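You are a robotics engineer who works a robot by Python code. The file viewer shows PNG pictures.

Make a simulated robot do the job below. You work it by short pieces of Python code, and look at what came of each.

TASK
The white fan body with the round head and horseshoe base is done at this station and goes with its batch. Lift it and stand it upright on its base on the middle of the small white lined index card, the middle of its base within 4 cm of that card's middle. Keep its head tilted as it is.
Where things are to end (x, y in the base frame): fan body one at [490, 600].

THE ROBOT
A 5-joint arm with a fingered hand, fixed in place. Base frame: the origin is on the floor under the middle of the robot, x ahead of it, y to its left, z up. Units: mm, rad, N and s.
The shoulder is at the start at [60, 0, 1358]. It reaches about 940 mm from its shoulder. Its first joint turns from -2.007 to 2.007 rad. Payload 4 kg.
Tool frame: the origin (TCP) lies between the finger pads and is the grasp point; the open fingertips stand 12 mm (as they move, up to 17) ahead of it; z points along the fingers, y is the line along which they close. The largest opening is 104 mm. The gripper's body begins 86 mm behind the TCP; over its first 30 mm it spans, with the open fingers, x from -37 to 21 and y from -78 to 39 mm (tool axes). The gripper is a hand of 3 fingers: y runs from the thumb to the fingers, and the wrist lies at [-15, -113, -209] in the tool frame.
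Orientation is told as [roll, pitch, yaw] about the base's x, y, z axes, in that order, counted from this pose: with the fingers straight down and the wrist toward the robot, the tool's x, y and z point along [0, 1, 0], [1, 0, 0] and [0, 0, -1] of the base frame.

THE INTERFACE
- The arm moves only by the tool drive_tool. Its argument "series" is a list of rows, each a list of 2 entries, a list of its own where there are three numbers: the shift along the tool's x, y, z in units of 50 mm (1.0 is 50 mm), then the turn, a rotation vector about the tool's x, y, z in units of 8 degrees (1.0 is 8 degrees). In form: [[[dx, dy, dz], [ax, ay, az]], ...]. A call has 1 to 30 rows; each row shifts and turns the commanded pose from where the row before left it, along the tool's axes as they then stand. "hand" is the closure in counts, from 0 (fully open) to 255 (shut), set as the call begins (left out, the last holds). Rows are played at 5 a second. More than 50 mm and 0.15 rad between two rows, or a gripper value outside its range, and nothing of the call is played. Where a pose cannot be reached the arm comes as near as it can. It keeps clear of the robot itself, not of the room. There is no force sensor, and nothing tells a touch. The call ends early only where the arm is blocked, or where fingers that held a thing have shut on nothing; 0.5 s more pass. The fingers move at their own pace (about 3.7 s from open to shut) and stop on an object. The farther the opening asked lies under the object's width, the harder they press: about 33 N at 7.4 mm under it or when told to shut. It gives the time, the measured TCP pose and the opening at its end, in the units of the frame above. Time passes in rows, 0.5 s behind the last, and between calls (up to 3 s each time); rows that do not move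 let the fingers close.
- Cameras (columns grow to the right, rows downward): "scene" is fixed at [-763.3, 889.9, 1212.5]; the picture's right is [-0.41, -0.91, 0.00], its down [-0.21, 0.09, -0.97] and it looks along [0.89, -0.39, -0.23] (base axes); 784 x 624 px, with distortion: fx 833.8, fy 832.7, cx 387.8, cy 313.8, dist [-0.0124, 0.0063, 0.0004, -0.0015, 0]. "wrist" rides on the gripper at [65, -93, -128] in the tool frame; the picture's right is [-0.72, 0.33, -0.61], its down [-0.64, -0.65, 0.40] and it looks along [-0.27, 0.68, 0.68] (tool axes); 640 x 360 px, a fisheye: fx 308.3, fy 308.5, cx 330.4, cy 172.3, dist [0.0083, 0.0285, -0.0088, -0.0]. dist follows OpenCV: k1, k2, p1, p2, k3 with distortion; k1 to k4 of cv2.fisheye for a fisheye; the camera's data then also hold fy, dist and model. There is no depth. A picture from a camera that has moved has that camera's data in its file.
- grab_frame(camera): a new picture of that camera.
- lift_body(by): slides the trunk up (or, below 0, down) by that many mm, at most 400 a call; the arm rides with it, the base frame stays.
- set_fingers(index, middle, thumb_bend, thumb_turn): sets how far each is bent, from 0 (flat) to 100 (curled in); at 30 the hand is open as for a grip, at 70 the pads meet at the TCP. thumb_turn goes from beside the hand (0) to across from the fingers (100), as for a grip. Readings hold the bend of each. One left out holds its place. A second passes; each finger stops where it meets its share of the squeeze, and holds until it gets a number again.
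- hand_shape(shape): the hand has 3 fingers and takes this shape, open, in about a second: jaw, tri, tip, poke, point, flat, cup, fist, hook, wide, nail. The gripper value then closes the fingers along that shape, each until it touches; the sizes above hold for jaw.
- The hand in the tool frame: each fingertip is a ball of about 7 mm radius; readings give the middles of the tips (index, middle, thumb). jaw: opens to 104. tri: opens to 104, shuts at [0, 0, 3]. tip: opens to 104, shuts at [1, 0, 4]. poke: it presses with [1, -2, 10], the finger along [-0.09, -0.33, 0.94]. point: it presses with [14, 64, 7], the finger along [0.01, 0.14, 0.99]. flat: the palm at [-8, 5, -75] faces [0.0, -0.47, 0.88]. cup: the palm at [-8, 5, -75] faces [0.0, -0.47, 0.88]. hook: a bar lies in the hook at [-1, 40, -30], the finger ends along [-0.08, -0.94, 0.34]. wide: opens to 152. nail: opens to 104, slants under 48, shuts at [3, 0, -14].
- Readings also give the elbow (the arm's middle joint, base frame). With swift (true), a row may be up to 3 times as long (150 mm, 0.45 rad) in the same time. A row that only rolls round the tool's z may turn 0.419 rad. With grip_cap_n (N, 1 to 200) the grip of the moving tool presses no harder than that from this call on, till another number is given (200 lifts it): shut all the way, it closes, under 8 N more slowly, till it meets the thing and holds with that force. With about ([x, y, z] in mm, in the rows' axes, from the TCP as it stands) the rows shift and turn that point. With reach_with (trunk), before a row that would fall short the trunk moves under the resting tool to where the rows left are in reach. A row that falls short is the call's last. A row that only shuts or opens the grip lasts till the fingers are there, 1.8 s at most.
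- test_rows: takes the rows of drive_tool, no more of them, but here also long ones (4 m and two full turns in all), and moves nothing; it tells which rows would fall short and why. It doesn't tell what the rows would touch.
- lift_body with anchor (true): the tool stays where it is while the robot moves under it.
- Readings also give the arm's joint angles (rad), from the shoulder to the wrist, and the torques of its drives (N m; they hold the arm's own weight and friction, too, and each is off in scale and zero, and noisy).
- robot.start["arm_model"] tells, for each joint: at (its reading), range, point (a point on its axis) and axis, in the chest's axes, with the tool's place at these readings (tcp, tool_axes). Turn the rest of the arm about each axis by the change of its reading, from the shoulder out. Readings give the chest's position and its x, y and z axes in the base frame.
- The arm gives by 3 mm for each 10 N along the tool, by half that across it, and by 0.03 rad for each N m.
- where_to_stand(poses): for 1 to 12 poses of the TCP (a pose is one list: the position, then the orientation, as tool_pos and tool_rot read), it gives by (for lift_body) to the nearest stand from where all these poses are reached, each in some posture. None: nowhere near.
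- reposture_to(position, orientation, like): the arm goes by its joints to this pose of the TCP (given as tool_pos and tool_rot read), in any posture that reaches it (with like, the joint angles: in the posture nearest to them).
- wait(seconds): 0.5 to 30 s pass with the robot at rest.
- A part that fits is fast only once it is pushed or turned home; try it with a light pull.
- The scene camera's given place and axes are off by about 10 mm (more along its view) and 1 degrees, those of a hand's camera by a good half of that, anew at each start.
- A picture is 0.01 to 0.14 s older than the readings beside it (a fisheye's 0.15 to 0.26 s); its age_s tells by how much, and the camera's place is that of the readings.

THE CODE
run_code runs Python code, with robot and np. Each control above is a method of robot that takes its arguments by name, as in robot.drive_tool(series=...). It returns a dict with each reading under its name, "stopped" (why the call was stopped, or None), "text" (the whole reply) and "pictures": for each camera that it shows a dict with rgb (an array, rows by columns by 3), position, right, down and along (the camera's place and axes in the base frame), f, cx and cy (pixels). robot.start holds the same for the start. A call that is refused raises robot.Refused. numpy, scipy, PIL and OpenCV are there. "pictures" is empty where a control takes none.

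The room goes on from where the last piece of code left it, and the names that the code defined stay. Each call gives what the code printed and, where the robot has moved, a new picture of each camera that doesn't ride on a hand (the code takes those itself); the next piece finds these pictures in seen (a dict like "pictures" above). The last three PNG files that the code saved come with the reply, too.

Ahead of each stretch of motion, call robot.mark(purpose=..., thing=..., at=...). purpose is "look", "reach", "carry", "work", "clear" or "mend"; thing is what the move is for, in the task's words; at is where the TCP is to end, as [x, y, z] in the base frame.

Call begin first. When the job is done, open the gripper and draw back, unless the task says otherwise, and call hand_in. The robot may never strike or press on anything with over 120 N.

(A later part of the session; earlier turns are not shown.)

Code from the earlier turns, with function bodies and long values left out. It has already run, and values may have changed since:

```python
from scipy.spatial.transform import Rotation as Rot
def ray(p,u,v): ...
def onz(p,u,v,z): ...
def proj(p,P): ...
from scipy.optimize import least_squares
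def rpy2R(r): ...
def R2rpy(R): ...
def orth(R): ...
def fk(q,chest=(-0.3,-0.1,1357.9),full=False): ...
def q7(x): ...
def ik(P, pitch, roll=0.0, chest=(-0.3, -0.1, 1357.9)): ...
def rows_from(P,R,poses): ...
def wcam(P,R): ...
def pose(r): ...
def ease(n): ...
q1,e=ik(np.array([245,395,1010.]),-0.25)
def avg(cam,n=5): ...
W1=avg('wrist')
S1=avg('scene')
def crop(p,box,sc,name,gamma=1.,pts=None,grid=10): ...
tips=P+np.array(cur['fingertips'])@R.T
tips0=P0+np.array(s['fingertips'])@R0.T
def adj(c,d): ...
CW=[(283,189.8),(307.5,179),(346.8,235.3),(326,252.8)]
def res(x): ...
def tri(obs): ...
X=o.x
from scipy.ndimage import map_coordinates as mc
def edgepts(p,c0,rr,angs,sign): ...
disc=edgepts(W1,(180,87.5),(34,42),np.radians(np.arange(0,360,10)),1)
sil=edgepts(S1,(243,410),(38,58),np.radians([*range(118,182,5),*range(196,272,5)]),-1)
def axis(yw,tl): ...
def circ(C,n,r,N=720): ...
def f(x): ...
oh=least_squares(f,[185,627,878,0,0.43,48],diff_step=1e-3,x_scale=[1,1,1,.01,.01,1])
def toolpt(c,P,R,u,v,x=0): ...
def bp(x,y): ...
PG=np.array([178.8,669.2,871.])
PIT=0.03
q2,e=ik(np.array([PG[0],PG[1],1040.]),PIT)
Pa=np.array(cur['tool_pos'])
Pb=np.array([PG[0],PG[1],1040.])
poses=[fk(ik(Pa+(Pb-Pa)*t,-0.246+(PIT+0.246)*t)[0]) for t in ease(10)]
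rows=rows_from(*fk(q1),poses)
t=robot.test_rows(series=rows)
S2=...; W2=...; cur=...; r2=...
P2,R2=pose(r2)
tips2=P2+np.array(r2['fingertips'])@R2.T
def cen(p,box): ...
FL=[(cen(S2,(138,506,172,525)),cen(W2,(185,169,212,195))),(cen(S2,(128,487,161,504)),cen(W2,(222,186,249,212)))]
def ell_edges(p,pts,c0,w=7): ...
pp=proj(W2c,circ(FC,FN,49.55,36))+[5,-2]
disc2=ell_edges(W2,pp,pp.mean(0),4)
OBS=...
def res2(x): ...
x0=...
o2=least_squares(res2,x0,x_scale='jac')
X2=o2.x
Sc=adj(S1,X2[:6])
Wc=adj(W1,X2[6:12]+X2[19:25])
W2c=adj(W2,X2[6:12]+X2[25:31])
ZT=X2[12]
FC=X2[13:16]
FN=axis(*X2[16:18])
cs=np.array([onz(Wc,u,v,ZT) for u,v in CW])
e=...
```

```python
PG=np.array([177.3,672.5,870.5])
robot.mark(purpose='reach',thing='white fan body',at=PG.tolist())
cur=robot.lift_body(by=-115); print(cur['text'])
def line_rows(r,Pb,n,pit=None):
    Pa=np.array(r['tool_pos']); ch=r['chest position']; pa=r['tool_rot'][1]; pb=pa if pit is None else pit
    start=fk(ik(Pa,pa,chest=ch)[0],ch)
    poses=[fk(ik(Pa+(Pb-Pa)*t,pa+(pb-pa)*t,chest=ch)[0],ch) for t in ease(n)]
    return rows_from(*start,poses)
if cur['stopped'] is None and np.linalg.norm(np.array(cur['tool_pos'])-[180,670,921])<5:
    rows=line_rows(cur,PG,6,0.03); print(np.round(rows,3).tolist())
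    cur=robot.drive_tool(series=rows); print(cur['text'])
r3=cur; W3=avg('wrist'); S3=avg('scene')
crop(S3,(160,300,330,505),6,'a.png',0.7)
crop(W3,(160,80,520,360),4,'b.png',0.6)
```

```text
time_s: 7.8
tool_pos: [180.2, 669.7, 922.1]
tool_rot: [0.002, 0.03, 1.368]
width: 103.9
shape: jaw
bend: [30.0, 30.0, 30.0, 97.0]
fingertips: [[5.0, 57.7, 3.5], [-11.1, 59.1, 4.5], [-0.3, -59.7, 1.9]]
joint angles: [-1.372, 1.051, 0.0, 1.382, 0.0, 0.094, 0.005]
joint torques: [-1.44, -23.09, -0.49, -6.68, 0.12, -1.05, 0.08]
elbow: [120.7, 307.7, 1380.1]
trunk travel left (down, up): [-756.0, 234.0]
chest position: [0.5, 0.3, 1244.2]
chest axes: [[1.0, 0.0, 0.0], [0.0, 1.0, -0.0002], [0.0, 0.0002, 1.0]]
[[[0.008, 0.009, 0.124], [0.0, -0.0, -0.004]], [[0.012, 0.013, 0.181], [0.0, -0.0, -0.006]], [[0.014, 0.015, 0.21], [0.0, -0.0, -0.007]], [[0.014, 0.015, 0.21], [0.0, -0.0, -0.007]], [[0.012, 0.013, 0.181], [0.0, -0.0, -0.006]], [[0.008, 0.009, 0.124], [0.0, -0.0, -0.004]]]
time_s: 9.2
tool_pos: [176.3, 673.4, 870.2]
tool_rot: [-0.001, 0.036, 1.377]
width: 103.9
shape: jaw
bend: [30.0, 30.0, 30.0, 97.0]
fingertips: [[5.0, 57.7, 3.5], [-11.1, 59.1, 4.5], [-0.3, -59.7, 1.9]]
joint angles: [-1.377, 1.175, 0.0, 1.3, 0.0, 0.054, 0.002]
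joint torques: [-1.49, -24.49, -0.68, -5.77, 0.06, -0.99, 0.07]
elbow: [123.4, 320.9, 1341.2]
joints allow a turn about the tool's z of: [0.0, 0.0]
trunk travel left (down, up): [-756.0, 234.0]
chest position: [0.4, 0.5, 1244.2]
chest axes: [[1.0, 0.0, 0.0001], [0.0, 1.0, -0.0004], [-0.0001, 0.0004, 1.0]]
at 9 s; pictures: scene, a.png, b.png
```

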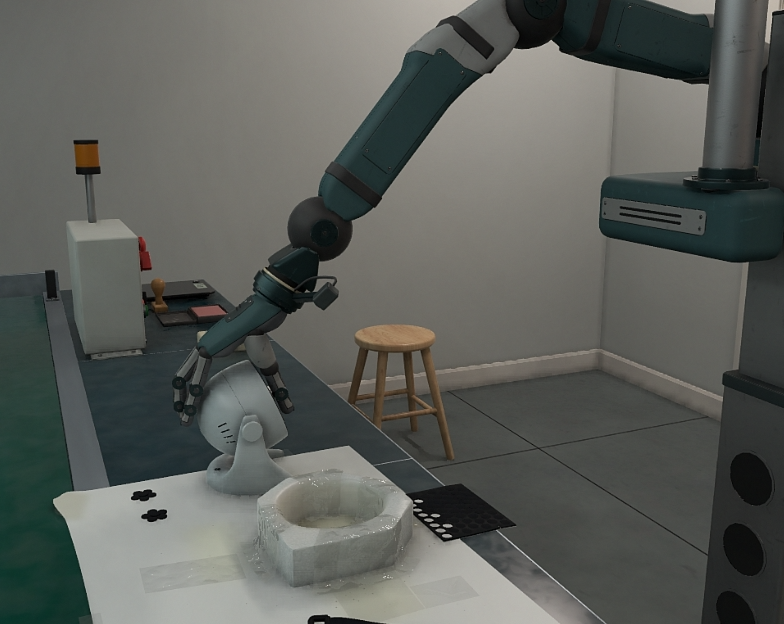

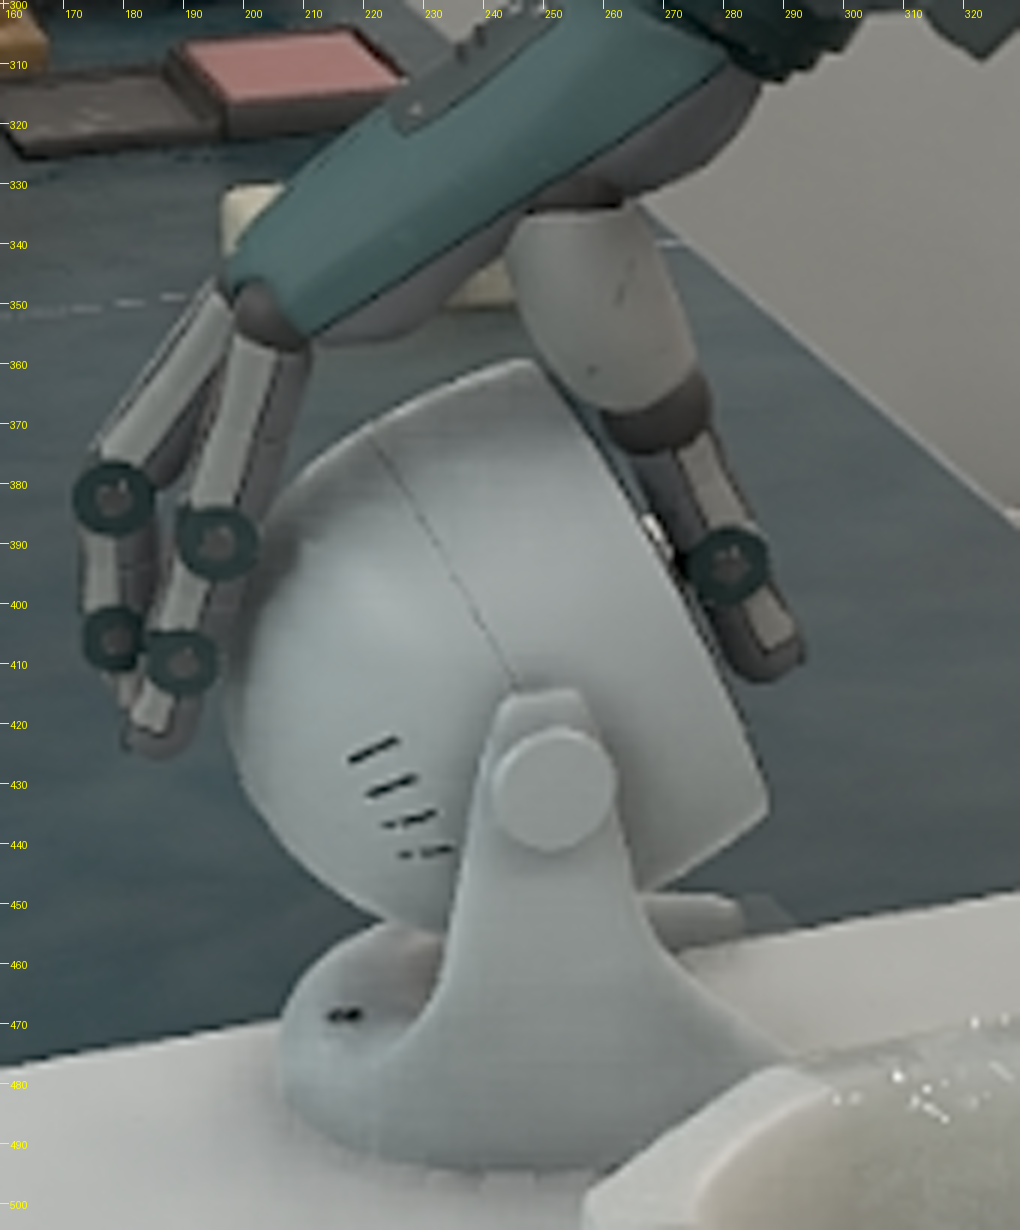

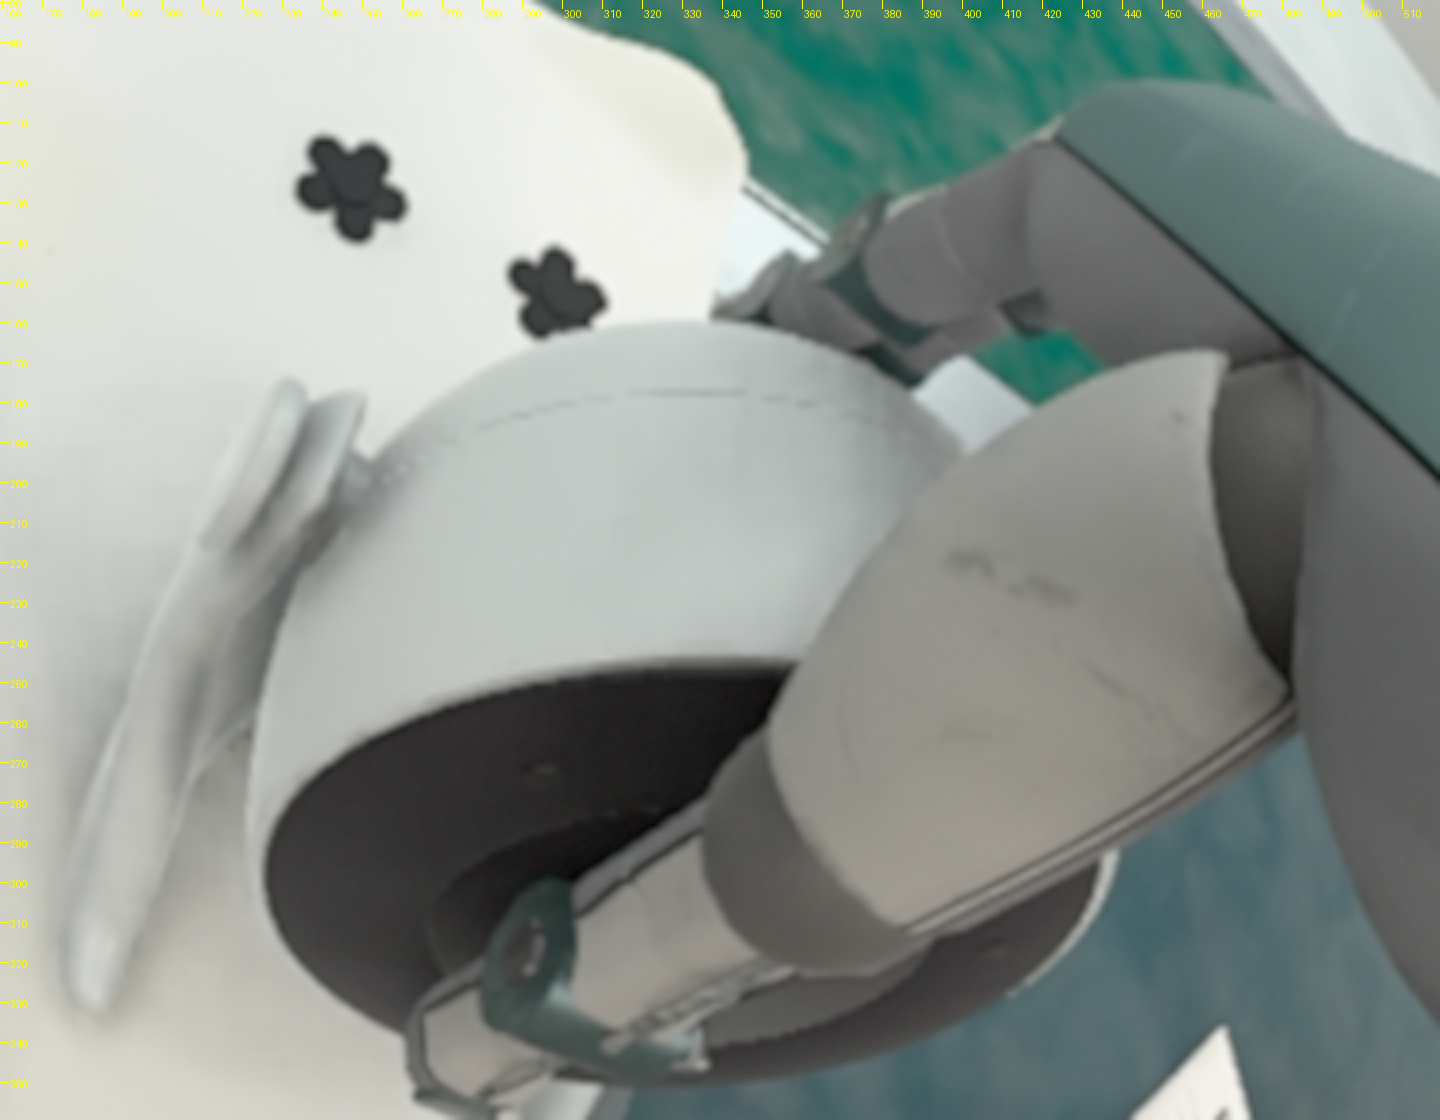

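```python
cur=robot.drive_tool(series=[[[0,0,0],[0,0,0]]],hand=255,grip_cap_n=24); print(cur['text'])
r4=cur; W4=avg('wrist'); S4=avg('scene')
crop(S4,(160,300,330,505),6,'a.png',0.7,sil)
crop(W4,(160,80,520,360),4,'b.png',0.6)
```

```text
time_s: 10.5
tool_pos: [175.9, 671.5, 870.1]
tool_rot: [-0.001, 0.036, 1.377]
width: 89.3
shape: jaw
bend: [38.0, 36.0, 35.0, 98.0]
fingertips: [[6.4, 49.7, 4.0], [-11.7, 51.7, 5.3], [0.0, -52.9, 3.5]]
joint angles: [-1.379, 1.175, 0.0, 1.304, 0.0, 0.054, 0.002]
joint torques: [-1.48, -23.57, -0.38, -6.39, 0.1, -1.1, 0.07]
elbow: [123.4, 320.9, 1341.2]
joints allow a turn about the tool's z of: [0.0, 0.0]
trunk travel left (down, up): [-756.0, 234.0]
chest position: [0.4, 0.2, 1244.2]
chest axes: [[1.0, 0.0, 0.0001], [0.0, 1.0, -0.0002], [-0.0001, 0.0002, 1.0]]
at 11 s; pictures: scene, a.png, b.png
```

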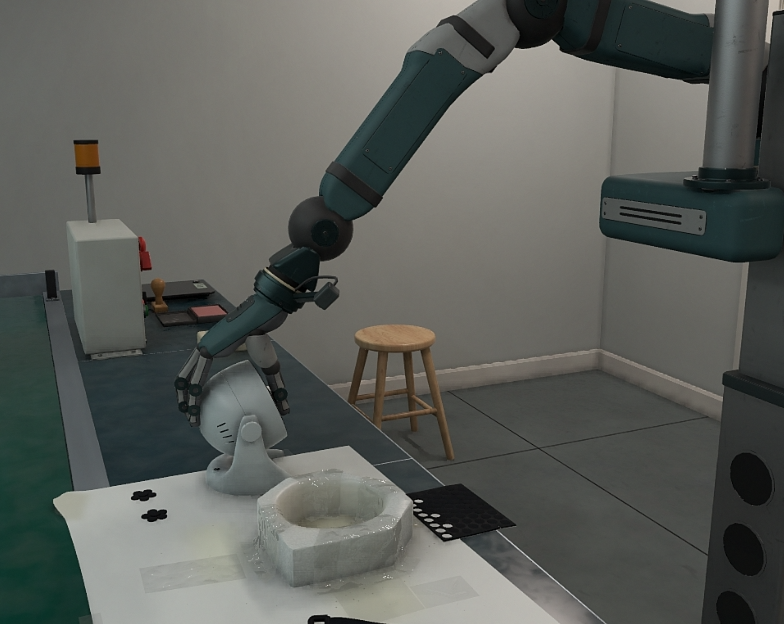

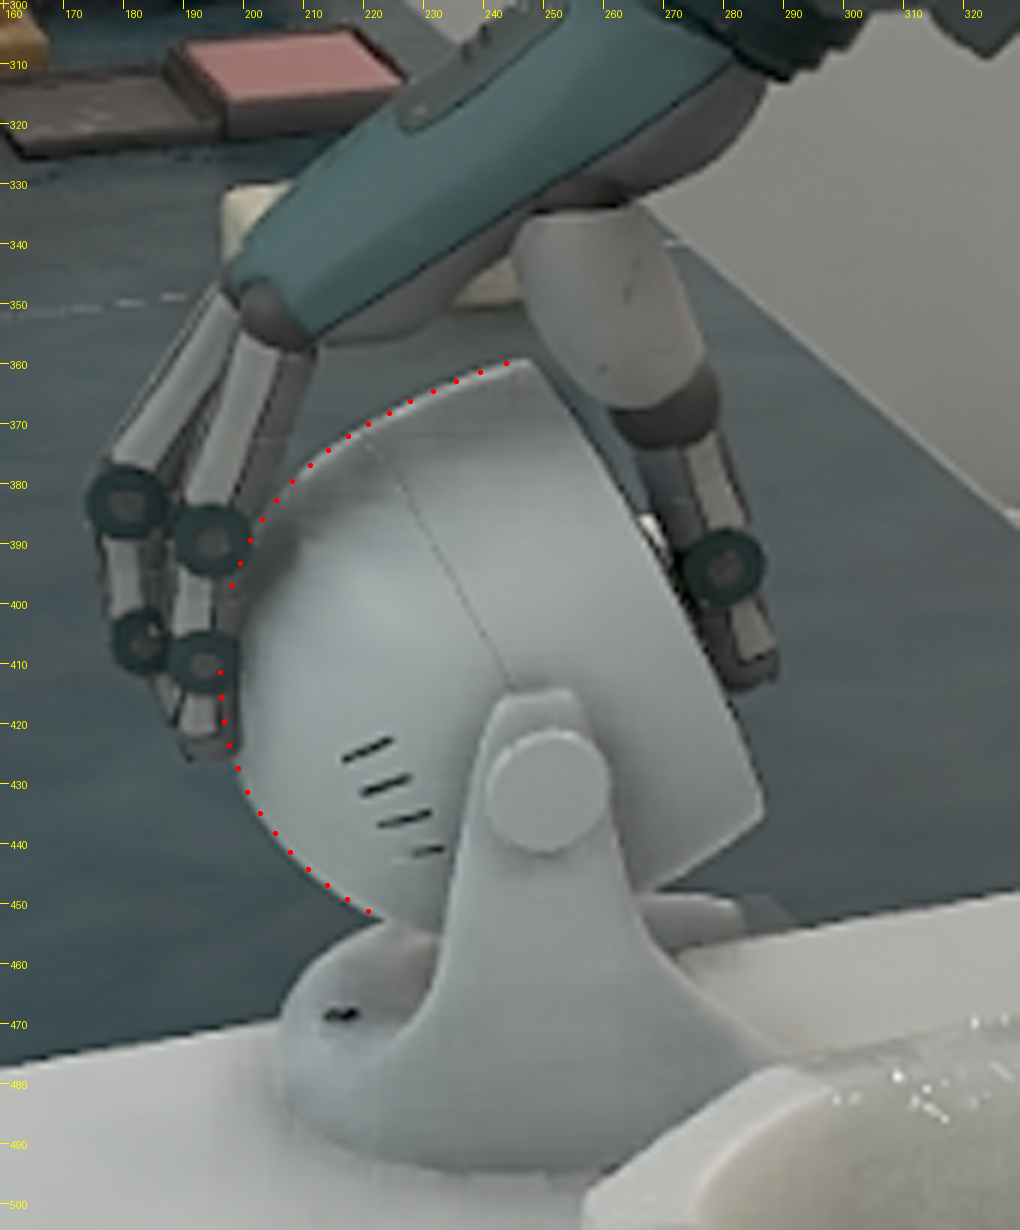

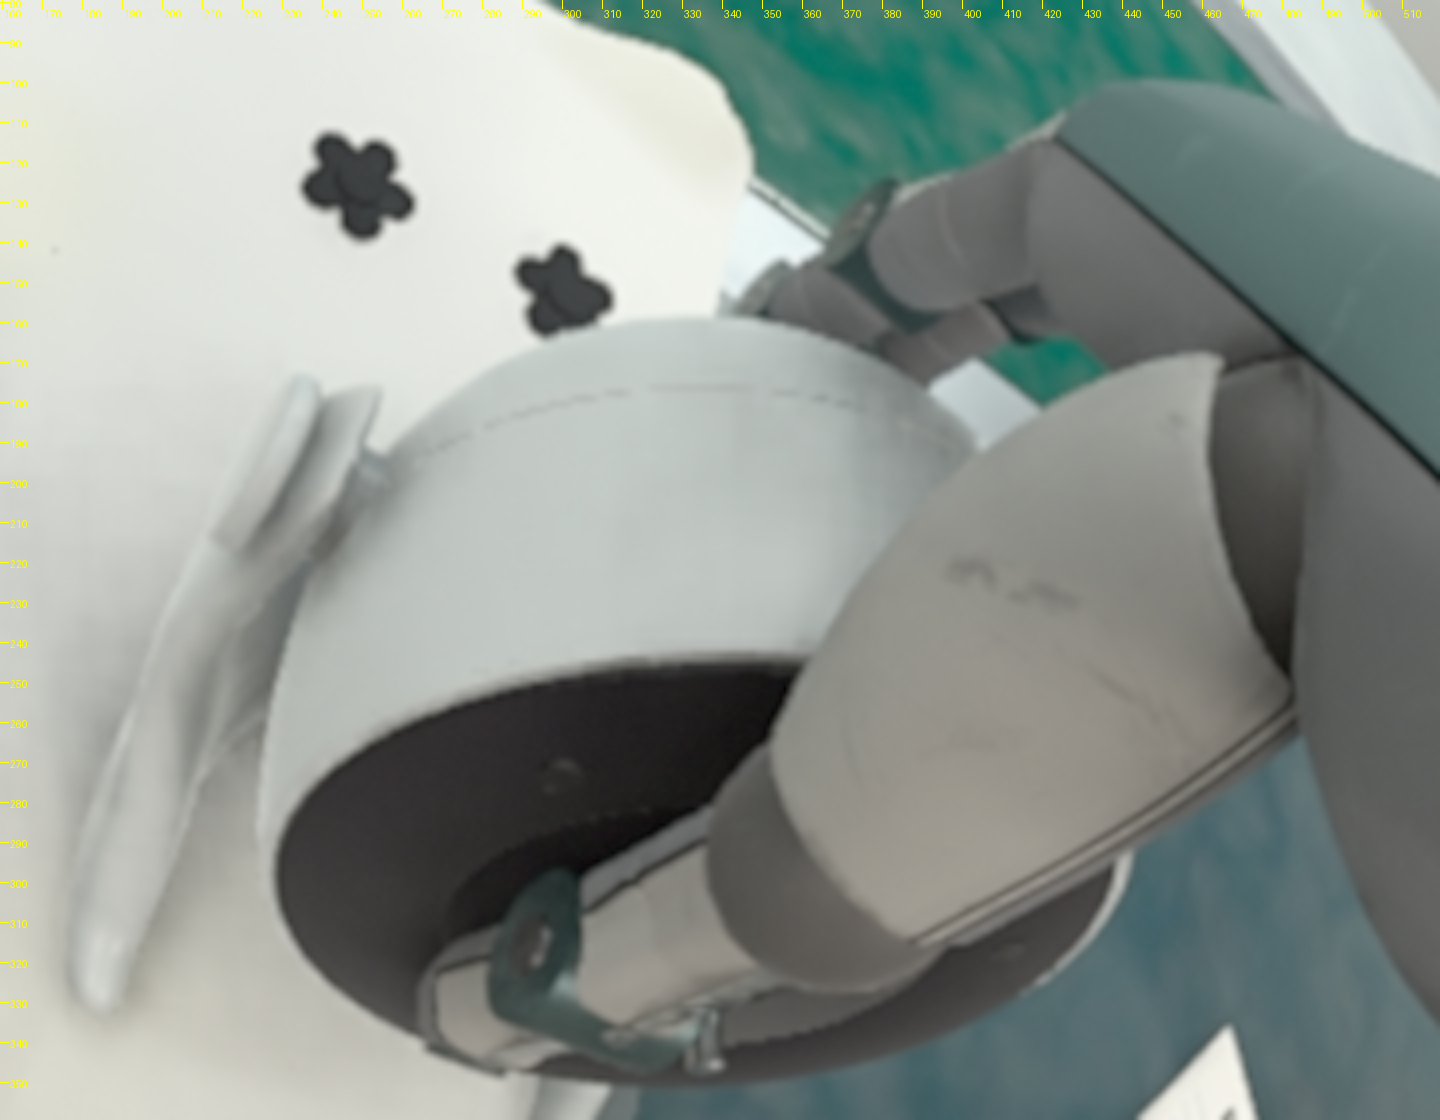

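```python
BC=np.array([185,656,ZT]); P4,R4=pose(r4)
def dest(BC,P4,r,tgt=(489.,601.)):
    Pd=np.array([*tgt,P4[2]]); ch=r['chest position']; y0=-ik(P4,0.036,chest=ch)[0][0]
    for _ in range(4):
        dy=-ik(Pd,0.036,chest=ch)[0][0]-y0
        Pd=np.array([*tgt,BC[2]])+Rot.from_euler('z',dy).apply(P4-BC)
    return Pd,dy
PD,dyaw=dest(BC,P4,r4); print(PD,dyaw)
robot.mark(purpose='carry',thing='white fan body',at=PD.round().tolist())
cur=robot.drive_tool(series=line_rows(cur,P4+[0,0,40],6)); print(cur['text'])
r5=cur; W5=avg('wrist',2); S5=avg('scene',2)
crop(S5,(160,280,330,505),5,'a.png',0.7)
crop(W5,(160,80,520,360),4,'b.png',0.6)
```

```text
[487.215 618.885 870.1  ] -0.43140274351020447
time_s: 12.1
tool_pos: [176.6, 672.4, 910.9]
tool_rot: [-0.002, 0.032, 1.374]
width: 89.3
shape: jaw
bend: [38.0, 36.0, 35.0, 98.0]
fingertips: [[6.4, 49.7, 4.0], [-11.7, 51.7, 5.3], [0.0, -52.9, 3.5]]
joint angles: [-1.375, 1.082, 0.0, 1.356, 0.0, 0.089, 0.0]
joint torques: [-1.89, -25.3, -0.42, -7.62, 0.12, -1.2, 0.14]
elbow: [122.3, 314.8, 1369.7]
joints allow a turn about the tool's z of: [0.0, 0.0]
trunk travel left (down, up): [-756.0, 234.0]
chest position: [0.6, 0.7, 1244.2]
chest axes: [[1.0, 0.0, 0.0], [0.0, 1.0, -0.0006], [0.0, 0.0006, 1.0]]
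at 12 s; pictures: scene, a.png, b.png
```

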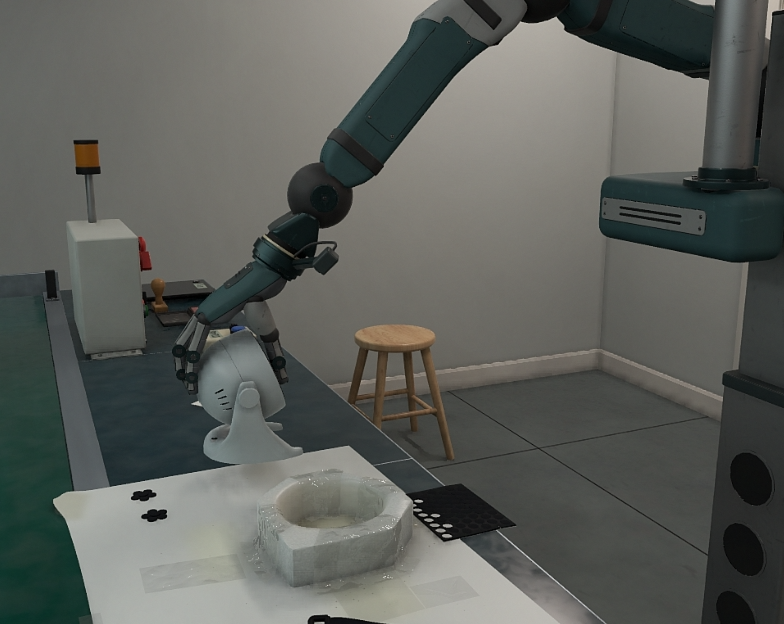

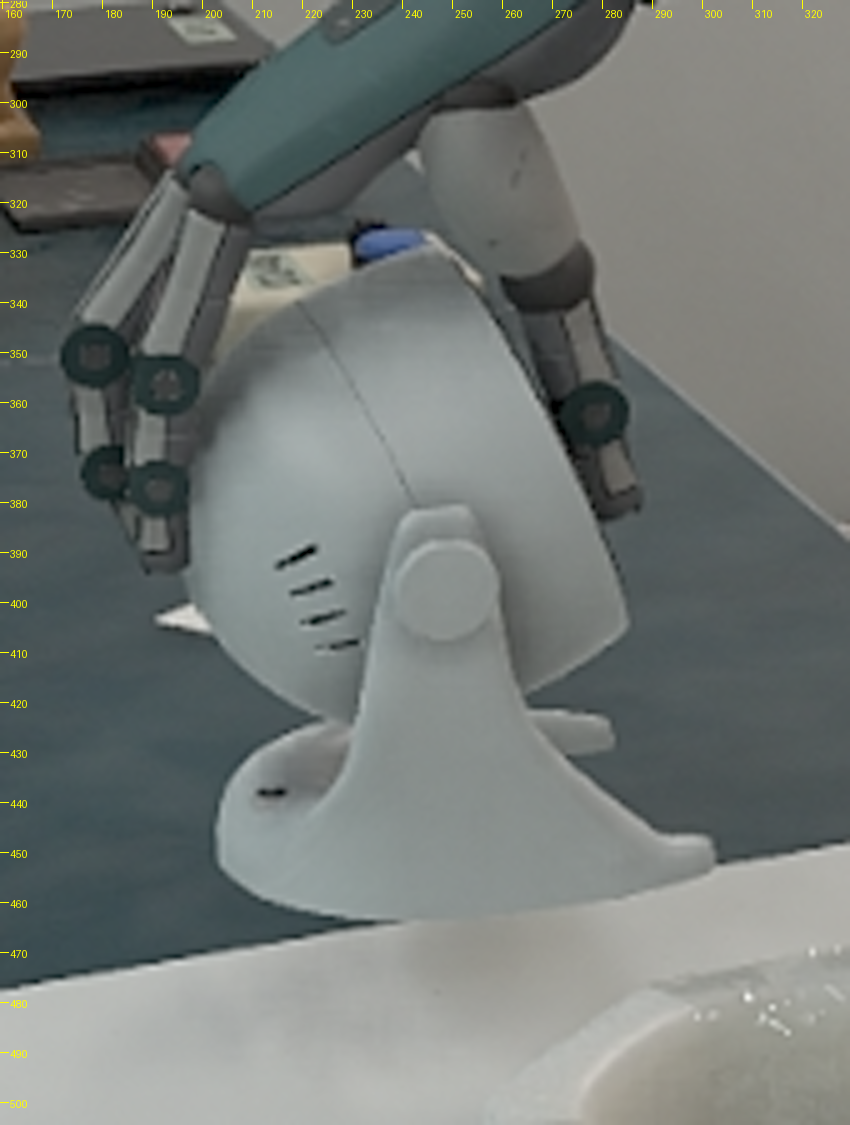

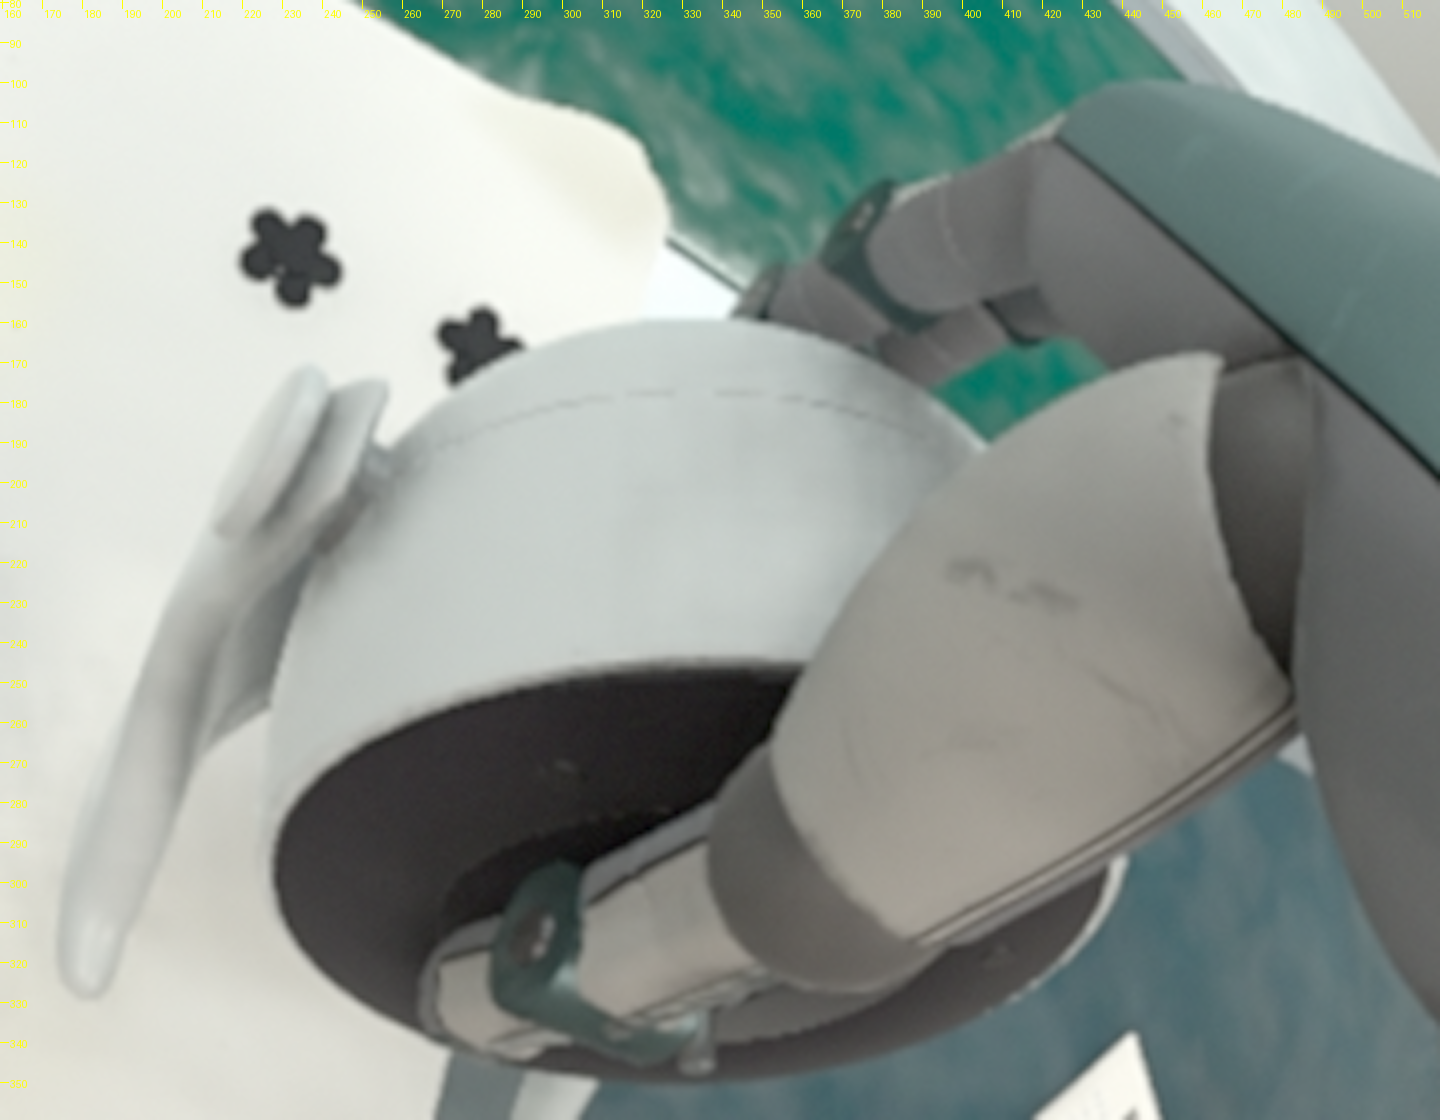

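```python
Pa=np.array(cur['tool_pos']); ch=cur['chest position']; Pb=PD+[0,0,10]
start=fk(ik(Pa,0.033,chest=ch)[0],ch); poses=[]
for k in range(1,17):
    t=k/16; u=min(1,t/0.92); u=3*u*u-2*u**3
    w=np.clip((t-0.55)/0.45,0,1); w=3*w*w-2*w**3
    Pt=Pa+(Pb-Pa)*[u,u,w]; poses.append(fk(ik(Pt,0.033,chest=ch)[0],ch))
rows=rows_from(*start,poses)
t=robot.test_rows(series=rows); print(t['text'])
if 'every row is in reach' in t['text']:
    cur=robot.drive_tool(series=rows); print(cur['text'])
r6=cur; W6=avg('wrist',2); S6=avg('scene',2)
crop(S6,(160,250,310,430),7,'a.png',0.7,proj(Sc,np.r_[cs,[cs.mean(0)]]))
crop(W6,(160,80,520,360),4,'b.png',0.6,proj(adj(W6,X2[6:12]),np.r_[cs,[cs.mean(0)]]))
```

```text
every row is in reach
fingertips at the last pose, as now bent (base frame): [[511.0, 661.0, 873.0], [526.0, 653.0, 873.0], [456.0, 575.0, 878.0]]
time_s: 15.6
tool_pos: [487.7, 617.2, 878.5]
tool_rot: [-0.003, 0.035, 0.95]
width: 89.3
shape: jaw
bend: [38.0, 36.0, 35.0, 98.0]
fingertips: [[6.4, 49.7, 4.0], [-11.7, 51.7, 5.3], [0.0, -52.9, 3.5]]
joint angles: [-0.946, 1.361, 0.0, 0.864, 0.0, 0.305, -0.003]
joint torques: [-1.42, -28.9, -0.45, -8.1, 0.09, -1.37, 0.1]
elbow: [260.3, 274.4, 1279.8]
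joints allow a turn about the tool's z of: [0.0, 0.0]
trunk travel left (down, up): [-756.0, 234.0]
chest position: [0.7, 0.6, 1244.2]
chest axes: [[1.0, 0.0, -0.0002], [0.0, 1.0, -0.0005], [0.0002, 0.0005, 1.0]]
at 16 s; pictures: scene, a.png, b.png
```

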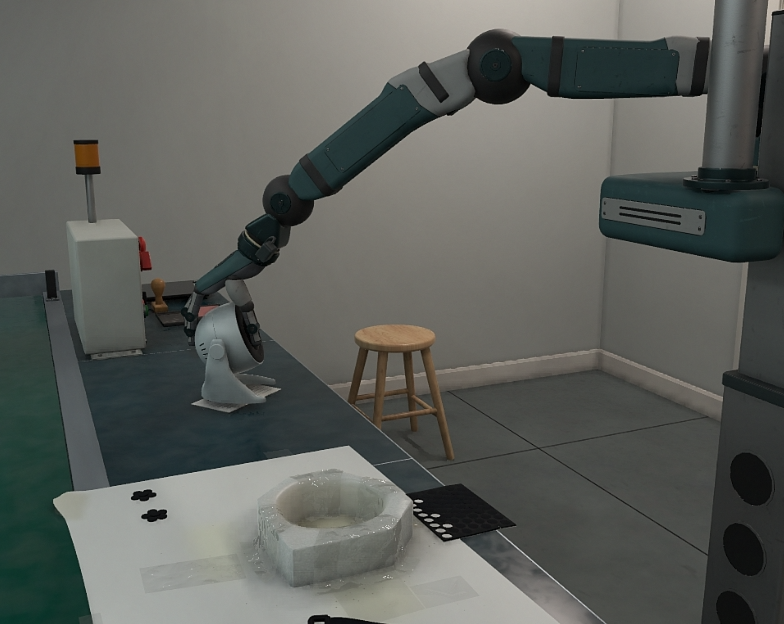

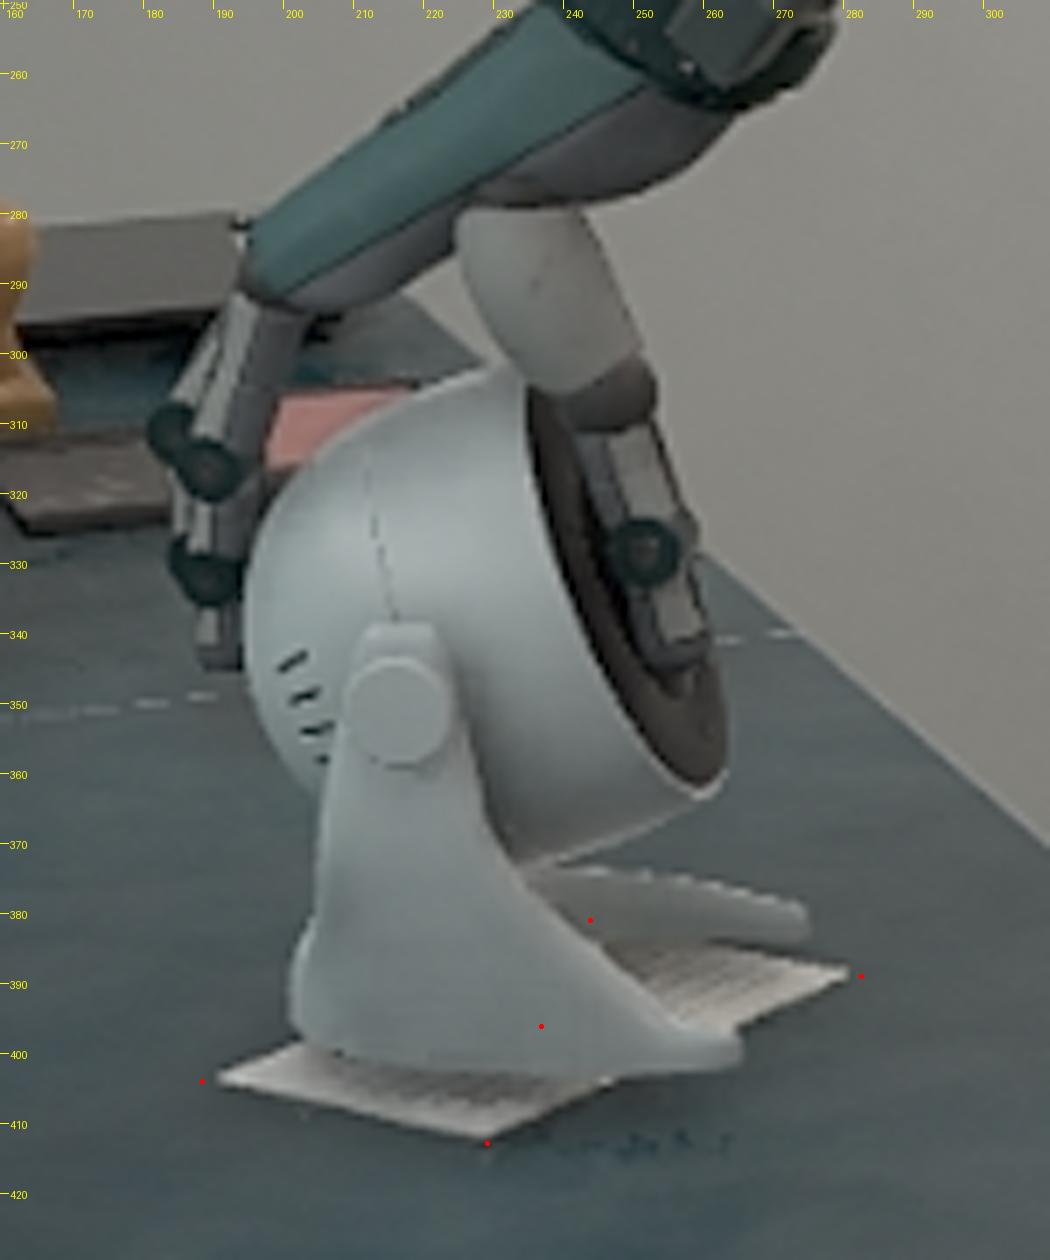

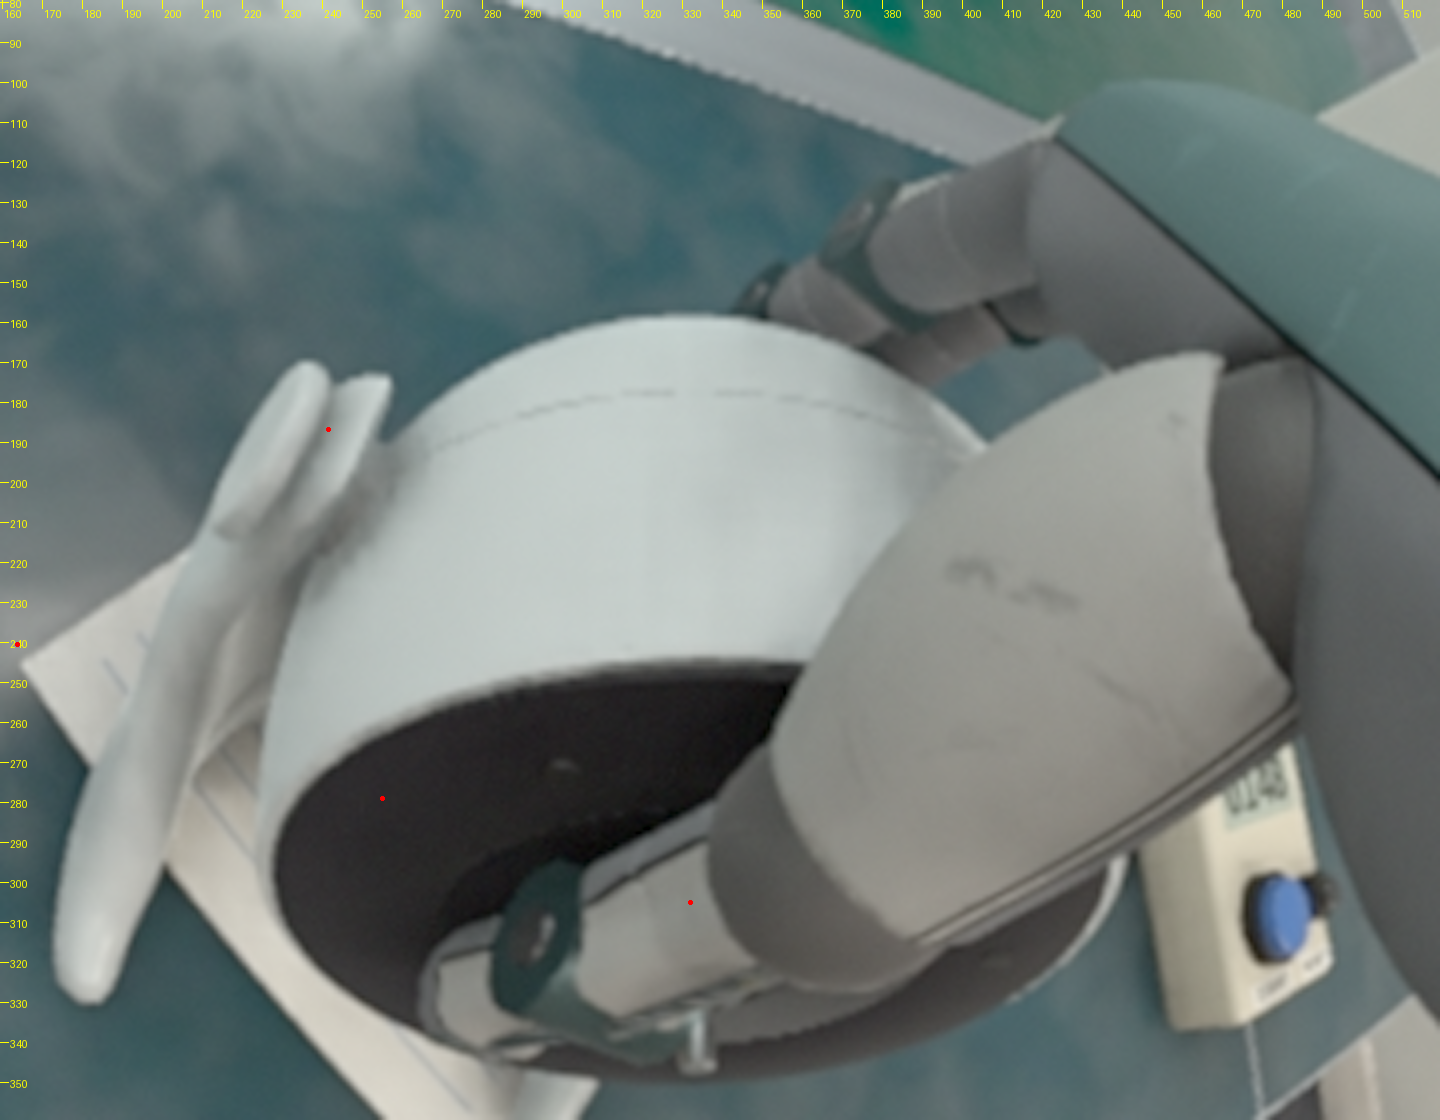

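```python
cur=robot.drive_tool(series=line_rows(cur,np.array([487.7,617.4,869.3]),4)); print(cur['text'])
r7=cur; W7=avg('wrist',2); S7=avg('scene',3)
crop(S7,(160,250,310,430),7,'a.png',0.7)
crop(W7,(160,80,520,360),4,'b.png',0.6)
```

```text
time_s: 16.7
tool_pos: [488.0, 618.9, 871.8]
tool_rot: [-0.003, 0.035, 0.95]
width: 88.8
shape: jaw
bend: [38.0, 36.0, 36.0, 98.0]
fingertips: [[6.4, 49.7, 4.0], [-11.7, 51.7, 5.3], [0.0, -52.9, 3.5]]
joint angles: [-0.946, 1.382, 0.0, 0.84, 0.0, 0.307, -0.005]
joint torques: [-1.23, -25.72, -0.42, -7.3, 0.09, -0.98, 0.02]
elbow: [260.1, 275.0, 1268.7]
joints allow a turn about the tool's z of: [0.0, 0.0]
trunk travel left (down, up): [-756.0, 234.0]
chest position: [0.4, 0.2, 1244.3]
chest axes: [[1.0, 0.0, 0.0001], [0.0, 1.0, -0.0002], [-0.0001, 0.0002, 1.0]]
at 17 s; pictures: scene, a.png, b.png
```

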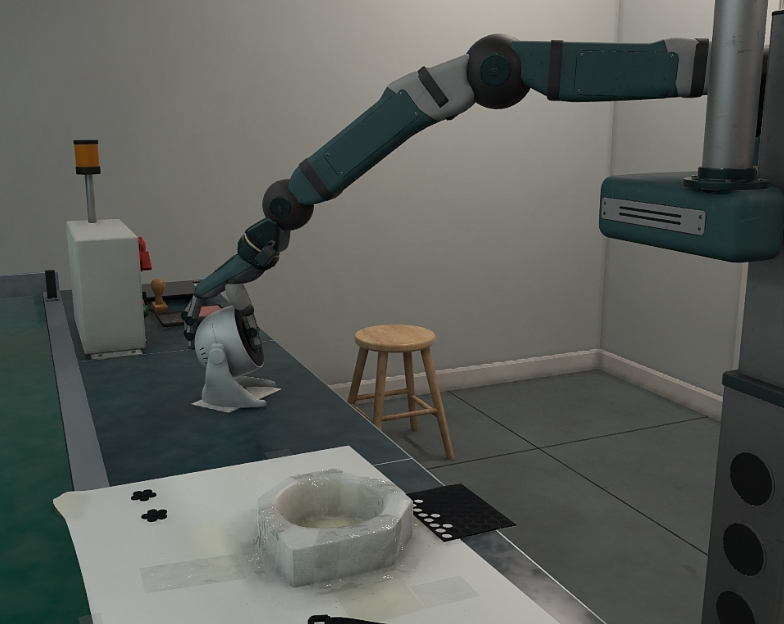

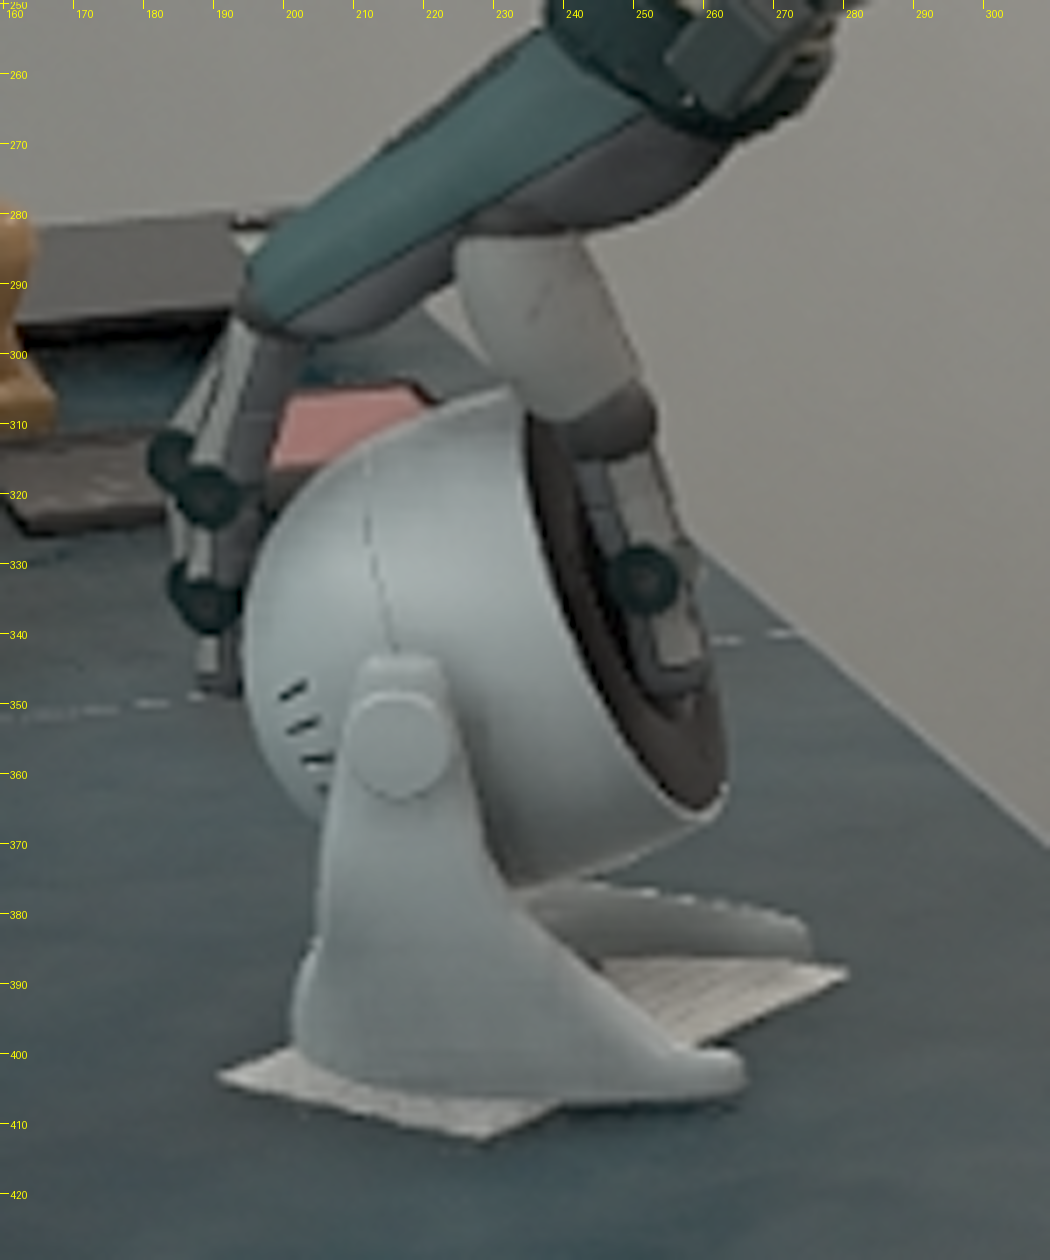

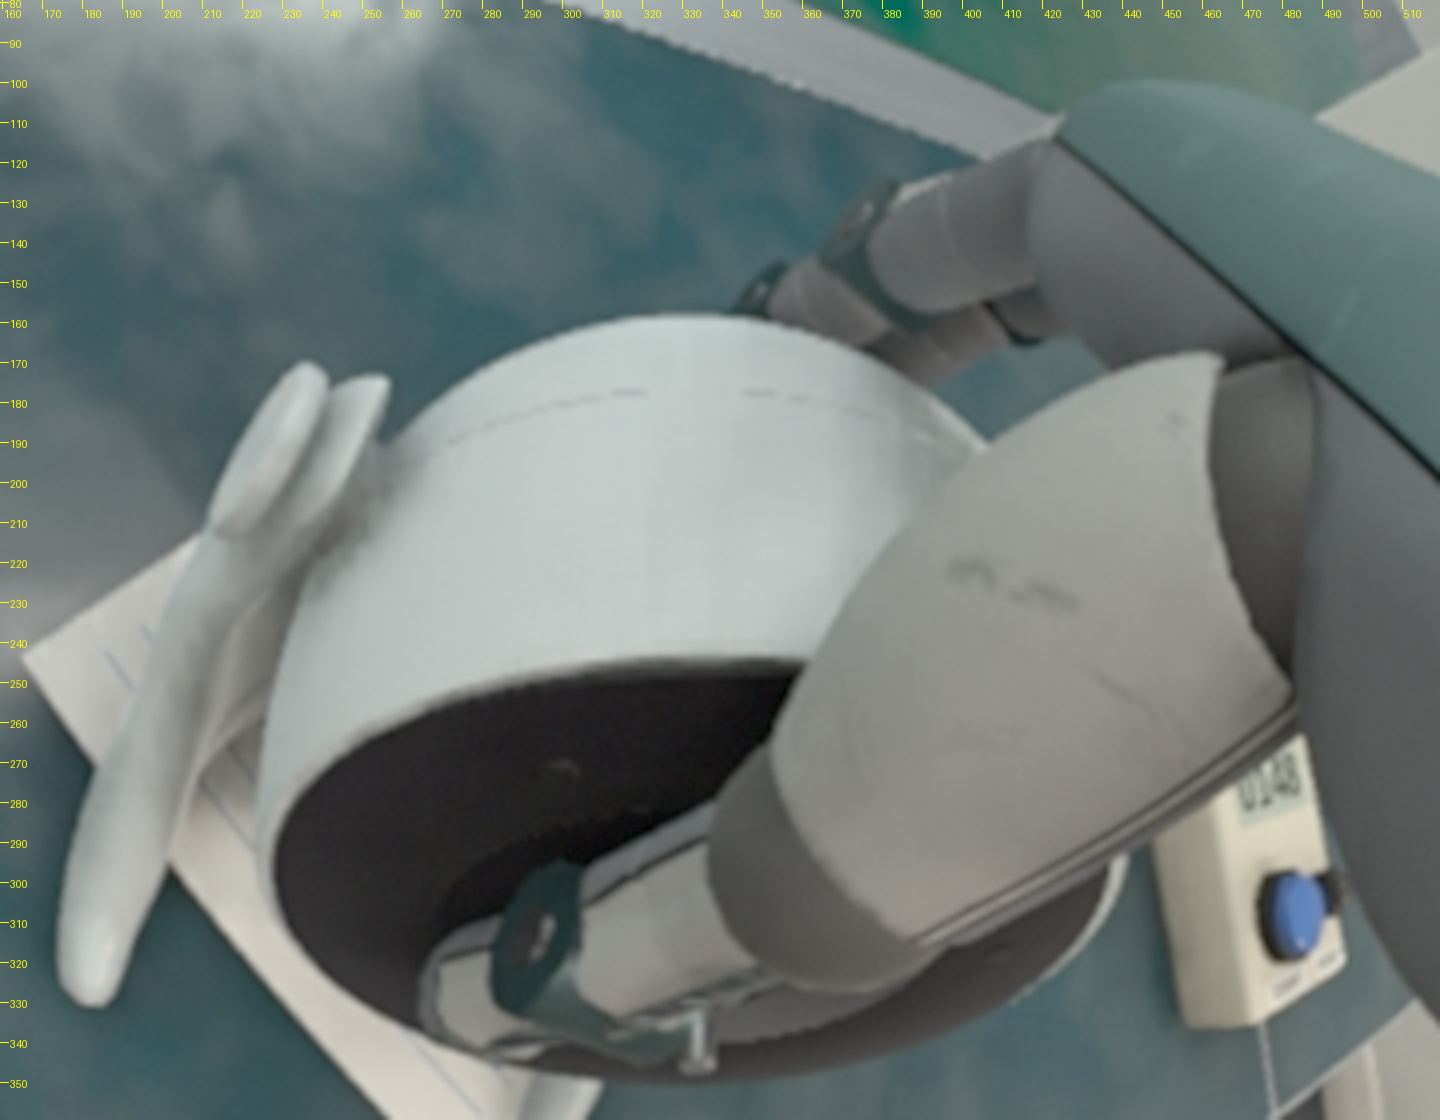

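```python
Pa=np.array(cur['tool_pos']); e=np.array([np.cos(0.95),np.sin(0.95),0]); Pe=Pa+[0,0,150]-110*e
robot.mark(purpose='clear',thing='white fan body',at=Pe.round().tolist())
cur=robot.drive_tool(series=[[[0,0,0],[0,0,0]]],hand=0); print(cur['text'])
if cur['width']>100:
    Pa=np.array(cur['tool_pos']); ch=cur['chest position']
    offs=[(0,8),(0,22),(0,42),(2,66),(10,92),(26,115),(50,133),(78,144),(99,149),(110,150)]
    poses=[fk(ik(Pa-b*e+[0,0,h],0.035,chest=ch)[0],ch) for b,h in offs]
    cur=robot.drive_tool(series=rows_from(*fk(ik(Pa,0.035,chest=ch)[0],ch),poses)); print(cur['text'])
r8=cur; W8=avg('wrist',4); S8=avg('scene',4); W8c=adj(W8,X2[6:12])
crop(S8,(170,280,300,425),8,'a.png',0.7)
crop(W8,(130,60,400,300),5,'b.png',0.6,proj(W8c,np.r_[cs,[cs.mean(0)]]))
```

```text
time_s: 17.7
tool_pos: [488.3, 617.8, 870.0]
tool_rot: [-0.003, 0.035, 0.949]
width: 103.9
shape: jaw
bend: [30.0, 30.0, 30.0, 98.0]
fingertips: [[5.7, 58.1, 2.9], [-10.9, 58.5, 4.2], [0.2, -58.8, 2.0]]
joint angles: [-0.946, 1.389, 0.0, 0.834, 0.0, 0.307, -0.005]
joint torques: [-1.61, -25.92, -0.58, -7.1, 0.12, -0.96, 0.11]
elbow: [260.6, 276.9, 1267.5]
joints allow a turn about the tool's z of: [0.0, 0.0]
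trunk travel left (down, up): [-756.0, 234.0]
chest position: [0.6, 0.3, 1244.2]
chest axes: [[1.0, 0.0, -0.0001], [0.0, 1.0, -0.0003], [0.0001, 0.0003, 1.0]]
time_s: 20.2
tool_pos: [425.1, 528.4, 1019.4]
tool_rot: [-0.005, 0.031, 0.95]
width: 102.0
shape: jaw
bend: [30.0, 30.0, 30.0, 97.0]
fingertips: [[5.7, 59.1, 2.7], [-10.9, 58.5, 4.2], [0.1, -60.0, 2.7]]
joint angles: [-0.944, 0.768, 0.0, 1.607, 0.0, 0.152, -0.005]
joint torques: [-1.61, -21.89, -0.58, -6.08, 0.1, -0.88, 0.09]
elbow: [213.5, 213.2, 1460.4]
joints allow a turn about the tool's z of: [0.0, 0.0]
trunk travel left (down, up): [-756.0, 234.0]
chest position: [0.6, 0.4, 1244.2]
chest axes: [[1.0, 0.0, -0.0001], [0.0, 1.0, -0.0003], [0.0001, 0.0003, 1.0]]
at 20 s; pictures: scene, a.png, b.png
```

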